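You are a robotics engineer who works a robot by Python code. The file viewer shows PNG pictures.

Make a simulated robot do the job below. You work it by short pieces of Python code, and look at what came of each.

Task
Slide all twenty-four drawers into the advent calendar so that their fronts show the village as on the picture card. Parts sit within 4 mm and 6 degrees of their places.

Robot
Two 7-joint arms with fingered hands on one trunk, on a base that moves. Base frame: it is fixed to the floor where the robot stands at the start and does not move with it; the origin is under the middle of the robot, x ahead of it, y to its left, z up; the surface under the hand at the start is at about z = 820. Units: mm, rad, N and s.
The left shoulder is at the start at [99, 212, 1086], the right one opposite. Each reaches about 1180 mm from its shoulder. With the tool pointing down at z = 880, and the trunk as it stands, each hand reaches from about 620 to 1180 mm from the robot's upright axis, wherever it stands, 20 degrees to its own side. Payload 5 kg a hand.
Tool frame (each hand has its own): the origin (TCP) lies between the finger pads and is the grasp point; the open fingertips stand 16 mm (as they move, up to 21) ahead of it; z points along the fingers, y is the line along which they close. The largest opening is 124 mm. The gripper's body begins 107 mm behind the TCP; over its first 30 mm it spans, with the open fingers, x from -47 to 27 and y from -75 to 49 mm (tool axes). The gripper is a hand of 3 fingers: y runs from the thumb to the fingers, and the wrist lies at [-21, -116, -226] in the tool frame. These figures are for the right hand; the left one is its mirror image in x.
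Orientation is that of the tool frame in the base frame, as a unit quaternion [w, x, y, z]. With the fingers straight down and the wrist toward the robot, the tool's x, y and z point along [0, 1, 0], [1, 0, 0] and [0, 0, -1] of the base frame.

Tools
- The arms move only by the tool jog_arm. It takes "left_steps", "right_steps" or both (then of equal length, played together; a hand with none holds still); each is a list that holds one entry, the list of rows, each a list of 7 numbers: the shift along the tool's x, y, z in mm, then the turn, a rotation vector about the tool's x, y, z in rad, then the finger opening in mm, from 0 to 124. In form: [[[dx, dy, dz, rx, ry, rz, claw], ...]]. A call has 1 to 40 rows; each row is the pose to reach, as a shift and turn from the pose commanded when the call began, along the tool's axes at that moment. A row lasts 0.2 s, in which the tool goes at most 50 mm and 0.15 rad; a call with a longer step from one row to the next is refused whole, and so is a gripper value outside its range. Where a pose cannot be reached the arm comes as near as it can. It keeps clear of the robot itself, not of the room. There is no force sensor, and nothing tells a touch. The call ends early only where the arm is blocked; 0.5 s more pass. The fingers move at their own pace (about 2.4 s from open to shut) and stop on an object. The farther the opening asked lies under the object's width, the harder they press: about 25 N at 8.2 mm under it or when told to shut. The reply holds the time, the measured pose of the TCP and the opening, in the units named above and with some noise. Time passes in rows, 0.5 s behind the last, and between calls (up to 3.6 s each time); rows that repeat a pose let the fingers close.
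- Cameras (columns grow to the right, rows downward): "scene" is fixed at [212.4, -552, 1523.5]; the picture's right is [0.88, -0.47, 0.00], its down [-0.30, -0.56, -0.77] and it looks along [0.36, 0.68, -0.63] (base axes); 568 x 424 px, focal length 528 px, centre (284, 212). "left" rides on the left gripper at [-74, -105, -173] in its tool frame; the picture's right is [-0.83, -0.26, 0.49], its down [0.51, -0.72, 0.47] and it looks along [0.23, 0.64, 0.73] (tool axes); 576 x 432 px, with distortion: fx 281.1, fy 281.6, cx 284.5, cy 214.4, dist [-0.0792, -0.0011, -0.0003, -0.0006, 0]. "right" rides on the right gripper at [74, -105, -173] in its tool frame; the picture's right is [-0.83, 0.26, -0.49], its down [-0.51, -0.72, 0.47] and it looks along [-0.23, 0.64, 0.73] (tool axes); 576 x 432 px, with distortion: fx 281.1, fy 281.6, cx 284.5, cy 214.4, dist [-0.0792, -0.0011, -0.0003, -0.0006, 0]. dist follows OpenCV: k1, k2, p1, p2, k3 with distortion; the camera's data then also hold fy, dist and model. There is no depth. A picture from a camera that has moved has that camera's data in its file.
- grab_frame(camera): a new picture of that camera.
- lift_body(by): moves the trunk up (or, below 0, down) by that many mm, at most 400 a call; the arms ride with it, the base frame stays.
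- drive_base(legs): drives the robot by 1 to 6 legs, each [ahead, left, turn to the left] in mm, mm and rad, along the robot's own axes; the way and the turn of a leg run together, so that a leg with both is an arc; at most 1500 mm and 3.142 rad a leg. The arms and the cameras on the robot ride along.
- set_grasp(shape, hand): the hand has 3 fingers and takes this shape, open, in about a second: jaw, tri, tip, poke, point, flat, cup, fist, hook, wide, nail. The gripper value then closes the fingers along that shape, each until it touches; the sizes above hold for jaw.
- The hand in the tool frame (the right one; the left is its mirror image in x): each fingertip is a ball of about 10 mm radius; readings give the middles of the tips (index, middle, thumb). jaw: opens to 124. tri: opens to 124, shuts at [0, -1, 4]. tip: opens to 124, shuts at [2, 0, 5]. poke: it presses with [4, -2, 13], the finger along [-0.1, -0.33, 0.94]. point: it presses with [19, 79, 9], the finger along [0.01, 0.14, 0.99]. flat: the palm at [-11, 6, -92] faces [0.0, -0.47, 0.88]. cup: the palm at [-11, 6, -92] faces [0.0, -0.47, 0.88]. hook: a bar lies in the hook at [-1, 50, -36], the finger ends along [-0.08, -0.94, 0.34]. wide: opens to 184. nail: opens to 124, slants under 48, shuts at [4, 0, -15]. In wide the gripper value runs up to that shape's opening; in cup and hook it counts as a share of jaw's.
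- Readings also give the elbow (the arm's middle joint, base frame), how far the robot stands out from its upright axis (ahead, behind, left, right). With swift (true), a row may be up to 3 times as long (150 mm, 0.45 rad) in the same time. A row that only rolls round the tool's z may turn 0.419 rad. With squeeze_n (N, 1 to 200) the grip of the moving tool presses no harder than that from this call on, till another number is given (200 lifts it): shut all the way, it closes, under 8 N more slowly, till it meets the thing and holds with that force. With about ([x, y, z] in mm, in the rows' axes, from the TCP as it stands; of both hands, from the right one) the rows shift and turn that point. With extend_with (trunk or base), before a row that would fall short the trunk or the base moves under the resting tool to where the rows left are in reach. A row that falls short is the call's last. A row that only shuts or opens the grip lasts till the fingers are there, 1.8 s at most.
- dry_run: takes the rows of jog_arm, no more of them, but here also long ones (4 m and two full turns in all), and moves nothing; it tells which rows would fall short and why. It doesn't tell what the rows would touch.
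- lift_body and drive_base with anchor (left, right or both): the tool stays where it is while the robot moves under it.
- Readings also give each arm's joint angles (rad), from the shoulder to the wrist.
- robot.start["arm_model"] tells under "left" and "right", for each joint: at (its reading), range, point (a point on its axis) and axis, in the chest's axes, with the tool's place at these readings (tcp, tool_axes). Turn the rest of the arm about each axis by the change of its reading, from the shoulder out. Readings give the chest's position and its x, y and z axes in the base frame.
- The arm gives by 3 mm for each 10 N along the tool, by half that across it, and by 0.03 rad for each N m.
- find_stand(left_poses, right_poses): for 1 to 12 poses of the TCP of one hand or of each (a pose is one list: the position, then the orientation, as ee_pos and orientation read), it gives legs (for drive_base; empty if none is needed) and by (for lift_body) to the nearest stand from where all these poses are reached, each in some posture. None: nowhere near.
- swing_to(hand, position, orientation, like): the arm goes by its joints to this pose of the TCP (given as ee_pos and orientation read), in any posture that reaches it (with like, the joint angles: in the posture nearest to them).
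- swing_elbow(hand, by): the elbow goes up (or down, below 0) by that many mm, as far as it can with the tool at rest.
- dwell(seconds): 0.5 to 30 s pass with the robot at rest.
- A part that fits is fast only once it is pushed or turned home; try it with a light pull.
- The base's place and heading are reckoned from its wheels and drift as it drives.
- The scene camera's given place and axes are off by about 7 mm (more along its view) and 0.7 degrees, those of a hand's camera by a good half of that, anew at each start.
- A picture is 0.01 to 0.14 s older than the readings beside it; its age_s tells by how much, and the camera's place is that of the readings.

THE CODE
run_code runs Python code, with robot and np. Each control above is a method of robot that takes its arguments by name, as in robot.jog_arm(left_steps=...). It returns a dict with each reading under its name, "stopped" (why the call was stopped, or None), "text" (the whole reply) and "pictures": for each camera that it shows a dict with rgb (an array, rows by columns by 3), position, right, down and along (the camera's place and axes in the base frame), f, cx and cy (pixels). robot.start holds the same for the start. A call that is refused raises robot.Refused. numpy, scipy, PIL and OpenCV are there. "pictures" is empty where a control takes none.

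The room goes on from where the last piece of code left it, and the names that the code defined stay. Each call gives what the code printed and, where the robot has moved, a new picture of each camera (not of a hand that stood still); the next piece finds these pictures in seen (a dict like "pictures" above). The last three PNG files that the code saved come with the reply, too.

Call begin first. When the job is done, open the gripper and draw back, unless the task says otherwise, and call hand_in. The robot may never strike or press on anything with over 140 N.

Request:
begin()

```text
The code runs in /workdir/runs/start0.
time: 0.0
left_ee_pos: [570.6, 393.5, 1106.2]
left_orientation: [0.0, 0.707, 0.708, 0.0]
left_finger_gap: 123.2
left_shape: jaw
left_fingertips: [[-8.6, 71.3, 4.0], [16.1, 71.1, 4.8], [0.4, -72.4, 2.2]]
left_joint angles: [1.59, 1.213, -0.169, 2.211, 1.384, -1.899, 0.696]
left_elbow: [260.6, 658.0, 1015.9]
right_ee_pos: [656.9, -221.4, 1107.7]
right_orientation: [0.0, 0.707, 0.707, 0.001]
right_finger_gap: 123.9
right_shape: jaw
right_fingertips: [[8.8, 70.9, 4.4], [-16.0, 72.0, 5.2], [-0.3, -71.8, 1.8]]
right_joint angles: [2.007, 0.871, -0.7, 2.136, -1.934, 1.958, -2.18]
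right_elbow: [423.7, -562.7, 1050.2]
trunk travel left (down, up): [-275.0, 288.0]
robot x, y, heading: [-2.8, 0.1, -0.002]
stands out: [753.0, 297.0, 752.0, 657.0]
chest position: [82.9, -0.4, 1097.3]
chest axes: [[0.8074, 0.0, -0.59], [0.0, 1.0, 0.0], [0.59, 0.0, 0.8074]]
at 0 s; pictures: scene, right, left
```

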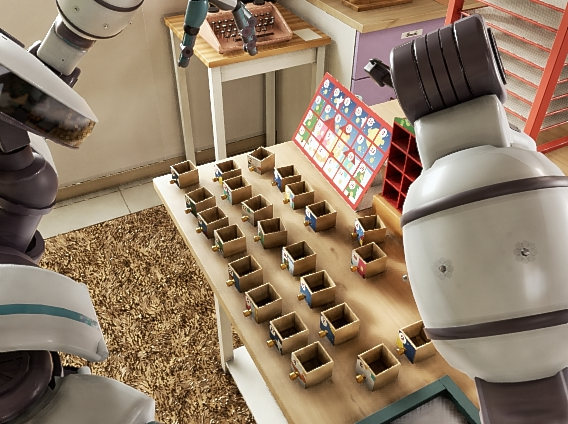

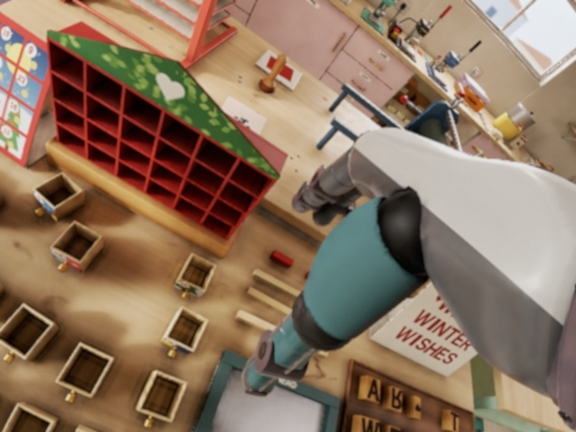

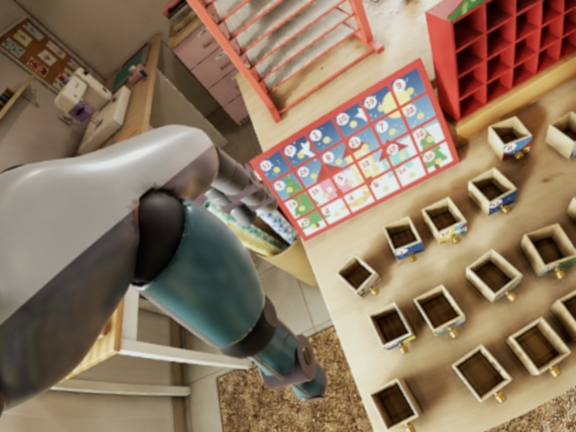

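```python
import time, os
print(robot.start.keys())
for k,v in robot.start.items():
    if k not in('pictures','text'): print(k, v)
for c,p in robot.start['pictures'].items():
    print(c,{k:v for k,v in p.items() if k!='rgb'})
from PIL import Image
import cv2
for c,p in robot.start['pictures'].items():
    im=Image.fromarray(p['rgb']); im.resize((im.width*3,im.height*3),Image.LANCZOS).save(f'{c}0.png')
print(os.listdir('.'))
print([m for m in dir(robot)])
```

```text
dict_keys(['stopped', 'text', 'time', 'left_ee_pos', 'left_orientation', 'left_finger_gap', 'left_shape', 'left_fingertips', 'left_joint angles', 'left_elbow', 'right_ee_pos', 'right_orientation', 'right_finger_gap', 'right_shape', 'right_fingertips', 'right_joint angles', 'right_elbow', 'trunk travel left (down, up)', 'robot x, y, heading', 'stands out', 'chest position', 'chest axes', 'pictures', 'arm_model'])
stopped None
time 0.0
left_ee_pos [570.6, 393.5, 1106.2]
left_orientation [0.0, 0.707, 0.708, 0.0]
left_finger_gap 123.2
left_shape jaw
left_fingertips [[-8.6, 71.3, 4.0], [16.1, 71.1, 4.8], [0.4, -72.4, 2.2]]
left_joint angles [1.59, 1.213, -0.169, 2.211, 1.384, -1.899, 0.696]
left_elbow [260.6, 658.0, 1015.9]
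right_ee_pos [656.9, -221.4, 1107.7]
right_orientation [0.0, 0.707, 0.707, 0.001]
right_finger_gap 123.9
right_shape jaw
right_fingertips [[8.8, 70.9, 4.4], [-16.0, 72.0, 5.2], [-0.3, -71.8, 1.8]]
right_joint angles [2.007, 0.871, -0.7, 2.136, -1.934, 1.958, -2.18]
right_elbow [423.7, -562.7, 1050.2]
trunk travel left (down, up) [-275.0, 288.0]
robot x, y, heading [-2.8, 0.1, -0.002]
stands out [753.0, 297.0, 752.0, 657.0]
chest position [82.9, -0.4, 1097.3]
chest axes [[0.8074, 0.0, -0.59], [0.0, 1.0, 0.0], [0.59, 0.0, 0.8074]]
arm_model {'left': {'at': [1.59052, 1.21265, -0.17, 2.21081, 1.38405, -1.89874, 0.69586], 'range': [[-1.15192, 2.96706], [-0.40143, 2.56563], [-2.56563, 2.56563], [0.03491, 2.51327], [-2.86234, 2.86234], [-2.00713, 2.00713], [-3.00197, 3.00197]], 'point': [[20.0, 127.9, 0.0], [20.0, 211.7, 0.0], [70.3, 346.1, 1.0], [192.6, 657.7, 38.8], [191.9, 597.6, 171.7], [162.5, 415.3, 408.5], [215.2, 415.3, 392.6]], 'axis': [[0.0, -1.0, 0.0], [-0.0198, 0.0, 0.9998], [-0.3504, -0.9366, -0.0069], [0.9262, -0.3454, -0.151], [0.0978, 0.6069, -0.7887], [-0.1857, -0.7675, -0.6136], [-0.9571, 0.0, 0.2897]], 'slides': [False, False, False, False, False, False, False], 'tcp': [389.1, 394.0, 294.8], 'tool_axes': [[0.0, 1.0, 0.0], [0.8074, 0.0, 0.5901], [0.5901, 0.0, -0.8074]]}, 'right': {'at': [2.00661, 0.87144, -0.69988, 2.13628, -1.93452, 1.95756, -2.17904], 'range': [[-1.15192, 2.96706], [-0.40143, 2.56563], [-2.56563, 2.56563], [0.03491, 2.51327], [-2.86234, 2.86234], [-2.00713, 2.00713], [-3.00197, 3.00197]], 'point': [[20.0, -128.0, 0.0], [20.0, -211.7, 0.0], [103.8, -321.6, 39.0], [303.6, -562.9, 162.4], [294.3, -470.7, 275.0], [231.8, -242.5, 459.8], [284.4, -242.5, 443.9]], 'axis': [[0.0, -1.0, 0.0], [0.4222, 0.0, -0.9065], [0.5836, -0.7652, 0.2718], [-0.8025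, -0.4924, 0.3368], [-0.2081, 0.7602, 0.6155], [-0.2371, 0.5713, -0.7857], [0.9573, -0.0002, -0.289]], 'slides': [False, False, False, False, False, False, False], 'tcp': [458.4, -221.2, 346.2], 'tool_axes': [[0.0001, 1.0, -0.0003], [0.8069, 0.0001, 0.5907], [0.5907, -0.0003, -0.8069]]}}
scene {'position': array([ 212.4, -552. , 1523.5]), 'right': array([ 0.883 , -0.4693,  0.    ]), 'down': array([-0.2978, -0.5604, -0.7728]), 'along': array([ 0.3627,  0.6824, -0.6346]), 'f': 527.6, 'cx': 284.0, 'cy': 212.0, 'age_s': 0.093}
right {'position': array([ 551.9, -148.2, 1280.2]), 'right': array([ 0.2609, -0.8298,  0.4934]), 'down': array([-0.7216, -0.5071, -0.4714]), 'along': array([ 0.6413, -0.2331, -0.731 ]), 'f': 281.1, 'cx': 284.5, 'cy': 214.4, 'fy': 281.6, 'dist': array([-0.0792, -0.0011, -0.0003, -0.0006,  0.    ]), 'model': 'radial', 'age_s': 0.085}
left {'position': array([ 465.4,  320. , 1281.2]), 'right': array([-0.2603, -0.8299, -0.4934]), 'down': array([-0.7201,  0.5074, -0.4734]), 'along': array([ 0.6432,  0.232 , -0.7297]), 'f': 281.1, 'cx': 284.5, 'cy': 214.4, 'fy': 281.6, 'dist': array([-0.0792, -0.0011, -0.0003, -0.0006,  0.    ]), 'model': 'radial', 'age_s': 0.08}
['now.json', '.link', 'left0.png', '.new', '.mark', '.shown', 'right0.png', 'scene0.png', 'printed.txt', 'pics']
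['Refused', '__class__', '__delattr__', '__dict__', '__dir__', '__doc__', '__eq__', '__firstlineno__', '__format__', '__ge__', '__getattr__', '__getattribute__', '__getstate__', '__gt__', '__hash__', '__init__', '__init_subclass__', '__le__', '__lt__', '__module__', '__ne__', '__new__', '__reduce__', '__reduce_ex__', '__repr__', '__setattr__', '__sizeof__', '__static_attributes__', '__str__', '__subclasshook__', '__weakref__', '_answer', '_n', 'start']
at 0 s; pictures: scene0.png, right0.png, left0.png
```

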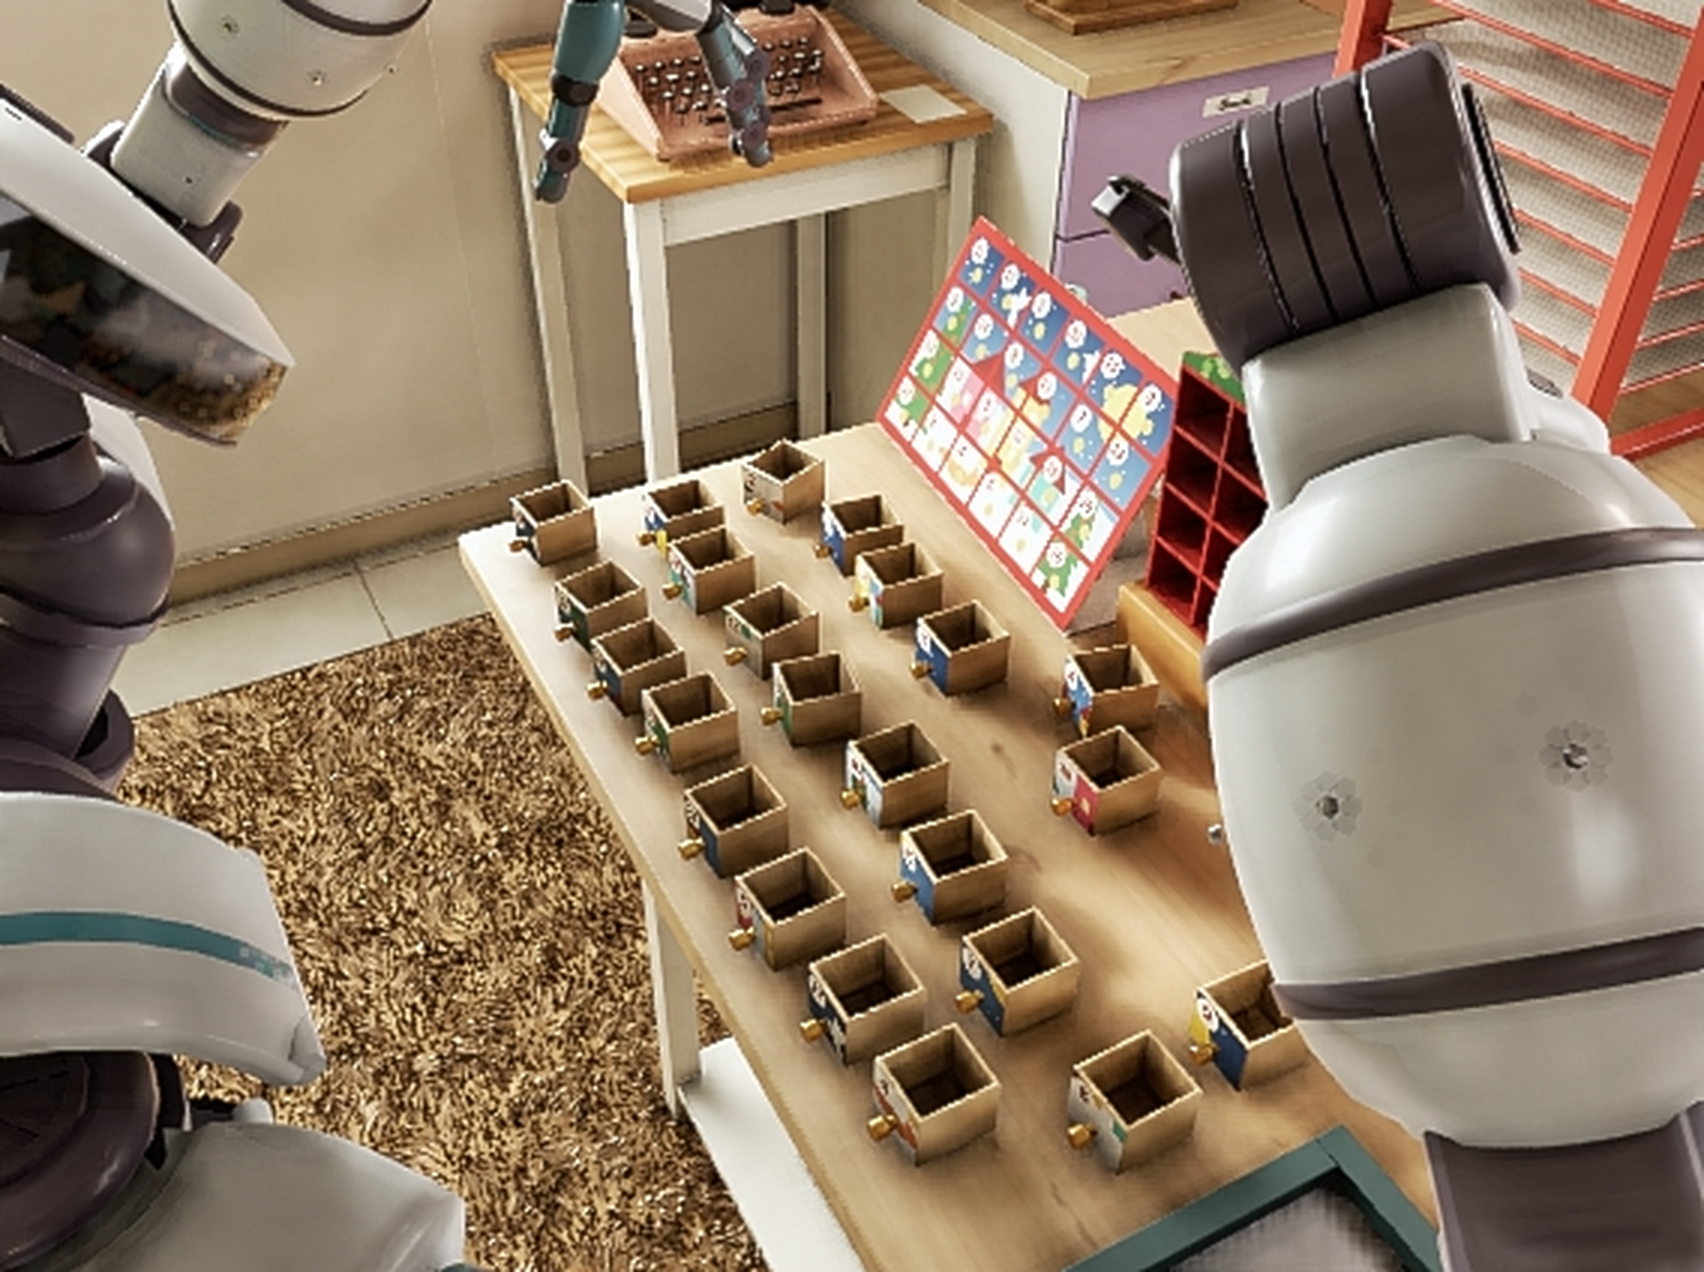

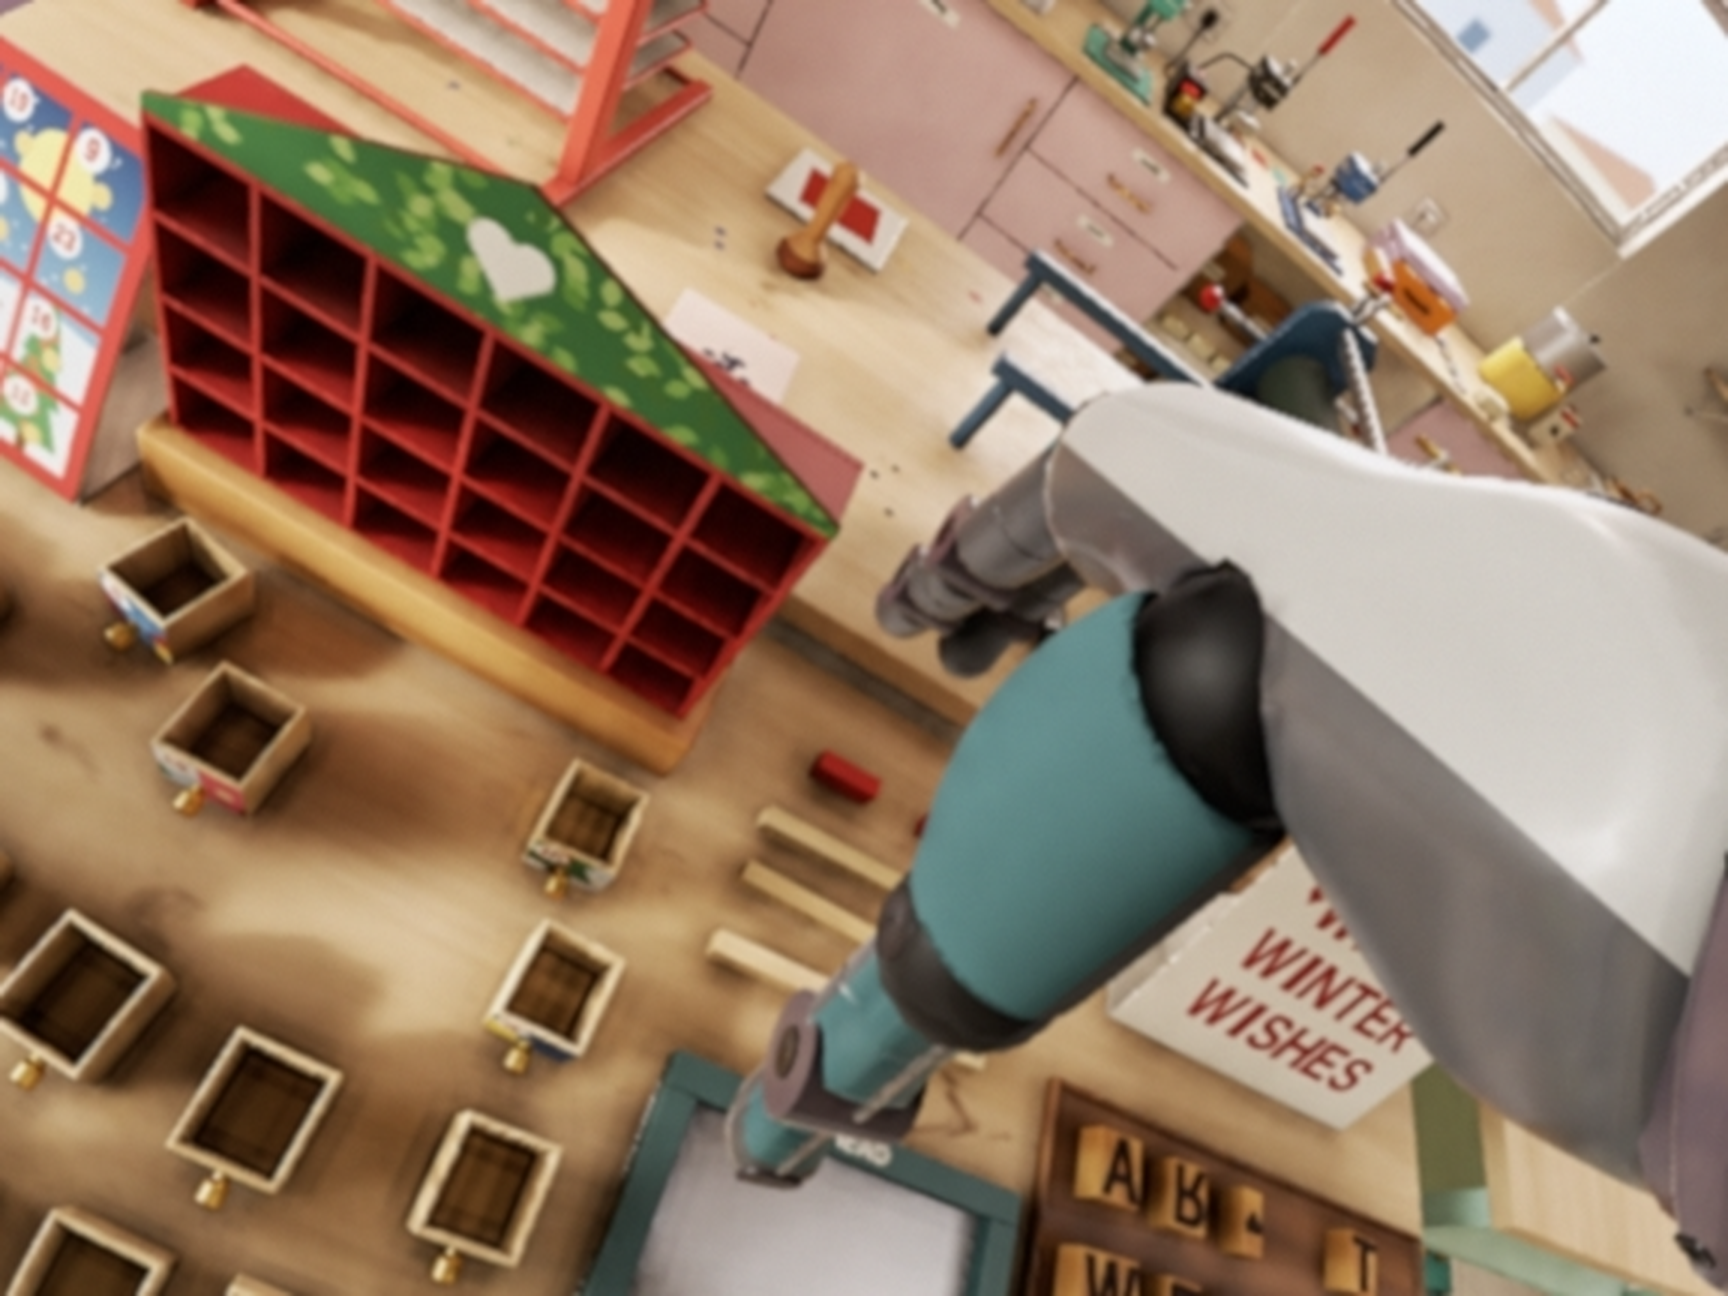

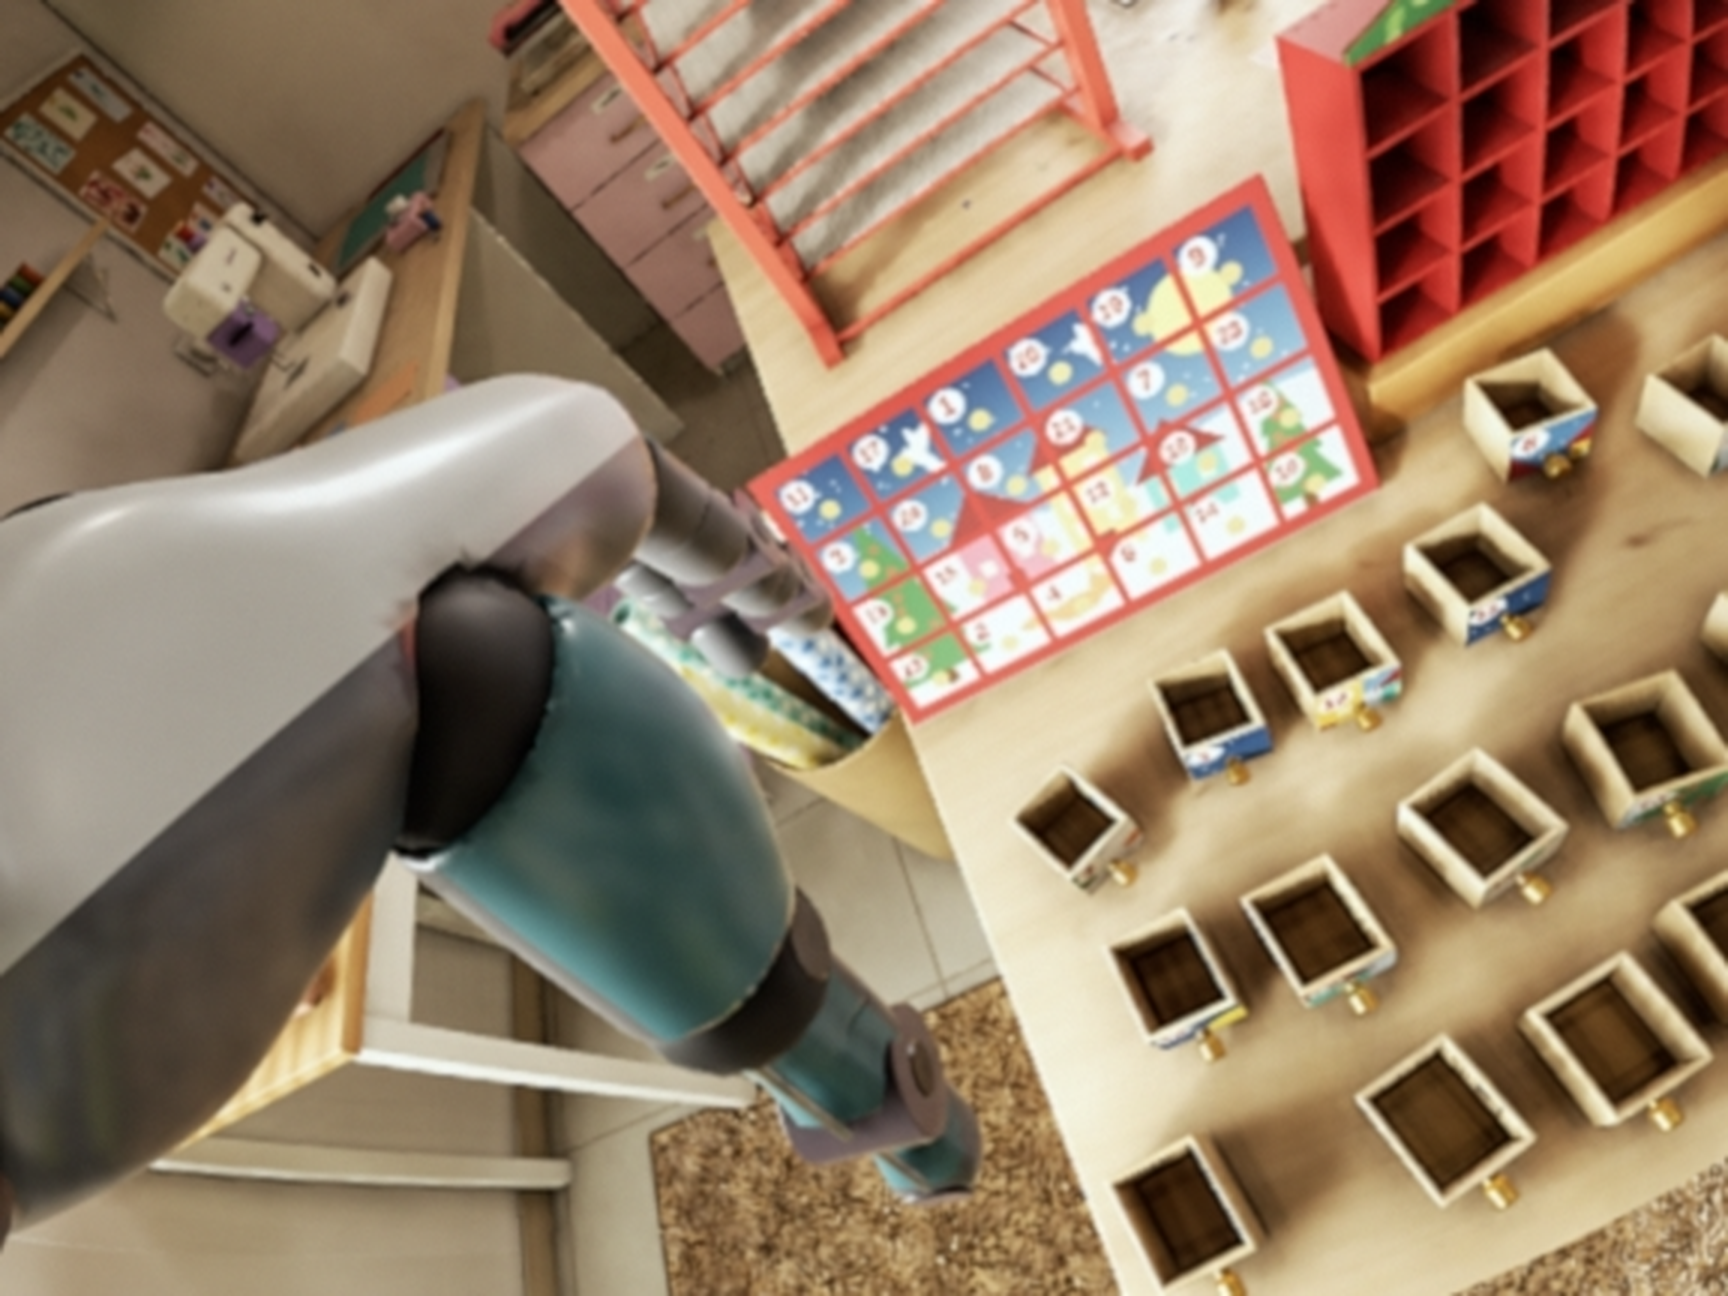

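```python
lib = r'''
import numpy as np, cv2, pickle, time
from PIL import Image, ImageDraw
from scipy.spatial.transform import Rotation as Rot, Slerp
np.set_printoptions(precision=2, suppress=True, linewidth=160)
def q2R(q): return Rot.from_quat([q[1],q[2],q[3],q[0]]).as_matrix()
def R2q(R):
    q=Rot.from_matrix(R).as_quat(); return [float(q[3]),float(q[0]),float(q[1]),float(q[2])]
def camR(p):
    M=np.array([p['right'],p['down'],p['along']]).T
    u,s,vt=np.linalg.svd(M); return u@vt
def camK(p): return np.array([[p['f'],0,p['cx']],[0,p.get('fy',p['f']),p['cy']],[0,0,1.]])
def proj(p,X):
    X=np.asarray(X,float); sh=X.shape[:-1]; X=X.reshape(-1,3)
    Y=(X-p['position'])@camR(p)
    z=np.maximum(Y[:,2],1e-3)
    x=Y[:,0]/z; y=Y[:,1]/z
    d=p.get('dist')
    if d is not None:
        r2=np.minimum(x*x+y*y,3.0); k=1+d[0]*r2+d[1]*r2*r2
        x,y=x*k+2*d[2]*x*y+d[3]*(r2+2*x*x), y*k+d[2]*(r2+2*y*y)+2*d[3]*x*y
    return np.stack([p['f']*x+p['cx'],p.get('fy',p['f'])*y+p['cy']],-1).reshape(sh+(2,))
def ray(p,uv):
    uv=np.asarray(uv,float).reshape(-1,1,2)
    d=p.get('dist'); d=np.zeros(5) if d is None else np.array(d)
    n=cv2.undistortPointsIter(uv,camK(p),d,None,None,(3,50,1e-9)).reshape(-1,2)
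    r=np.c_[n,np.ones(len(n))]@camR(p).T
    return r/np.linalg.norm(r,axis=1,keepdims=True)
def onplane(p,uv,axis=2,val=820):
    r=ray(p,uv); t=(val-p['position'][axis])/r[:,axis]
    return p['position']+r*t[:,None]
def tri(obs):
    A=np.zeros((3,3)); b=np.zeros(3)
    for p,uv in obs:
        r=ray(p,uv)[0]; M=np.eye(3)-np.outer(r,r); A+=M; b+=M@p['position']
    X=np.linalg.solve(A,b)
    return X,[float(np.round(np.linalg.norm(proj(p,X)-uv),2)) for p,uv in obs]
def rect(p,o,u,v,w,h,s):
    # picture of plane: origin o (top-left), axes u (right), v (down), size w,h mm, s px/mm
    a,b=np.meshgrid((np.arange(int(w*s))+.5)/s,(np.arange(int(h*s))+.5)/s)
    X=np.array(o,float)+a[...,None]*np.array(u,float)+b[...,None]*np.array(v,float)
    uv=proj(p,X).astype(np.float32)
    return cv2.remap(p['rgb'],uv[...,0],uv[...,1],cv2.INTER_CUBIC)
def topview(p,z,x0=400,x1=1000,y0=-450,y1=450,s=2,grid=50):
    im=rect(p,[x1,y1,z],[0,-1,0],[-1,0,0],y1-y0,x1-x0,s).copy()
    if grid:
        for x in range(int(np.ceil(x0/grid)*grid),int(x1)+1,grid):
            r=int((x1-x)*s); cv2.line(im,(0,r),(im.shape[1],r),(0,255,255),1); cv2.putText(im,str(x),(2,r-2),0,.5,(0,255,0),1)
        for y in range(int(np.ceil(y0/grid)*grid),int(y1)+1,grid):
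            c=int((y1-y)*s); cv2.line(im,(c,0),(c,im.shape[0]),(0,255,255),1); cv2.putText(im,str(y),(c+2,14),0,.5,(0,255,0),1)
    return im
def save(im,name): Image.fromarray(np.ascontiguousarray(im)).save(name)
def up(im,s=3): return cv2.resize(im,None,fx=s,fy=s,interpolation=cv2.INTER_CUBIC)
'''
open('lib1.py','w').write(lib); exec(lib)
P0=robot.start['pictures']
save(topview(P0['left'],865),'a.png'); save(topview(P0['right'],865),'b.png'); save(topview(P0['scene'],865),'c.png')
# calendar corner
print(tri([(P0['right'],np.array([172,422])/3),(P0['left'],np.array([1380,362])/3)]))
print(tri([(P0['right'],np.array([145,112])/3),(P0['left'],np.array([1352,65])/3),(P0['scene'],np.array([1183,365])/3)]))
print(tri([(P0['right'],np.array([75,500])/3),(P0['left'],np.array([1380,487])/3),(P0['scene'],np.array([1062,630])/3)]))
print(tri([(P0['right'],np.array([118,635])/3),(P0['left'],np.array([1558,462])/3),(P0['scene'],np.array([1060,707])/3)]))
print(onplane(P0['right'],np.array([[680,718],[835,540],[145,112],[172,422]])/3,0,880))
```

```text
(array([795.19,  97.98, 876.67]), [0.06, 0.05])
(array([ 792.17,   97.81, 1048.13]), [3.5, 5.45, 5.12])
(array([750.32, 130.61, 828.58]), [4.24, 2.05, 4.1])
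(array([699.56,  58.85, 836.81]), [3.13, 3.38, 4.47])
[[ 880.   -215.16  731.72]
 [ 880.   -217.48  970.06]
 [ 880.    181.11  967.09]
 [ 880.    183.88  735.78]]
at 0 s; pictures: a.png, b.png, c.png
```

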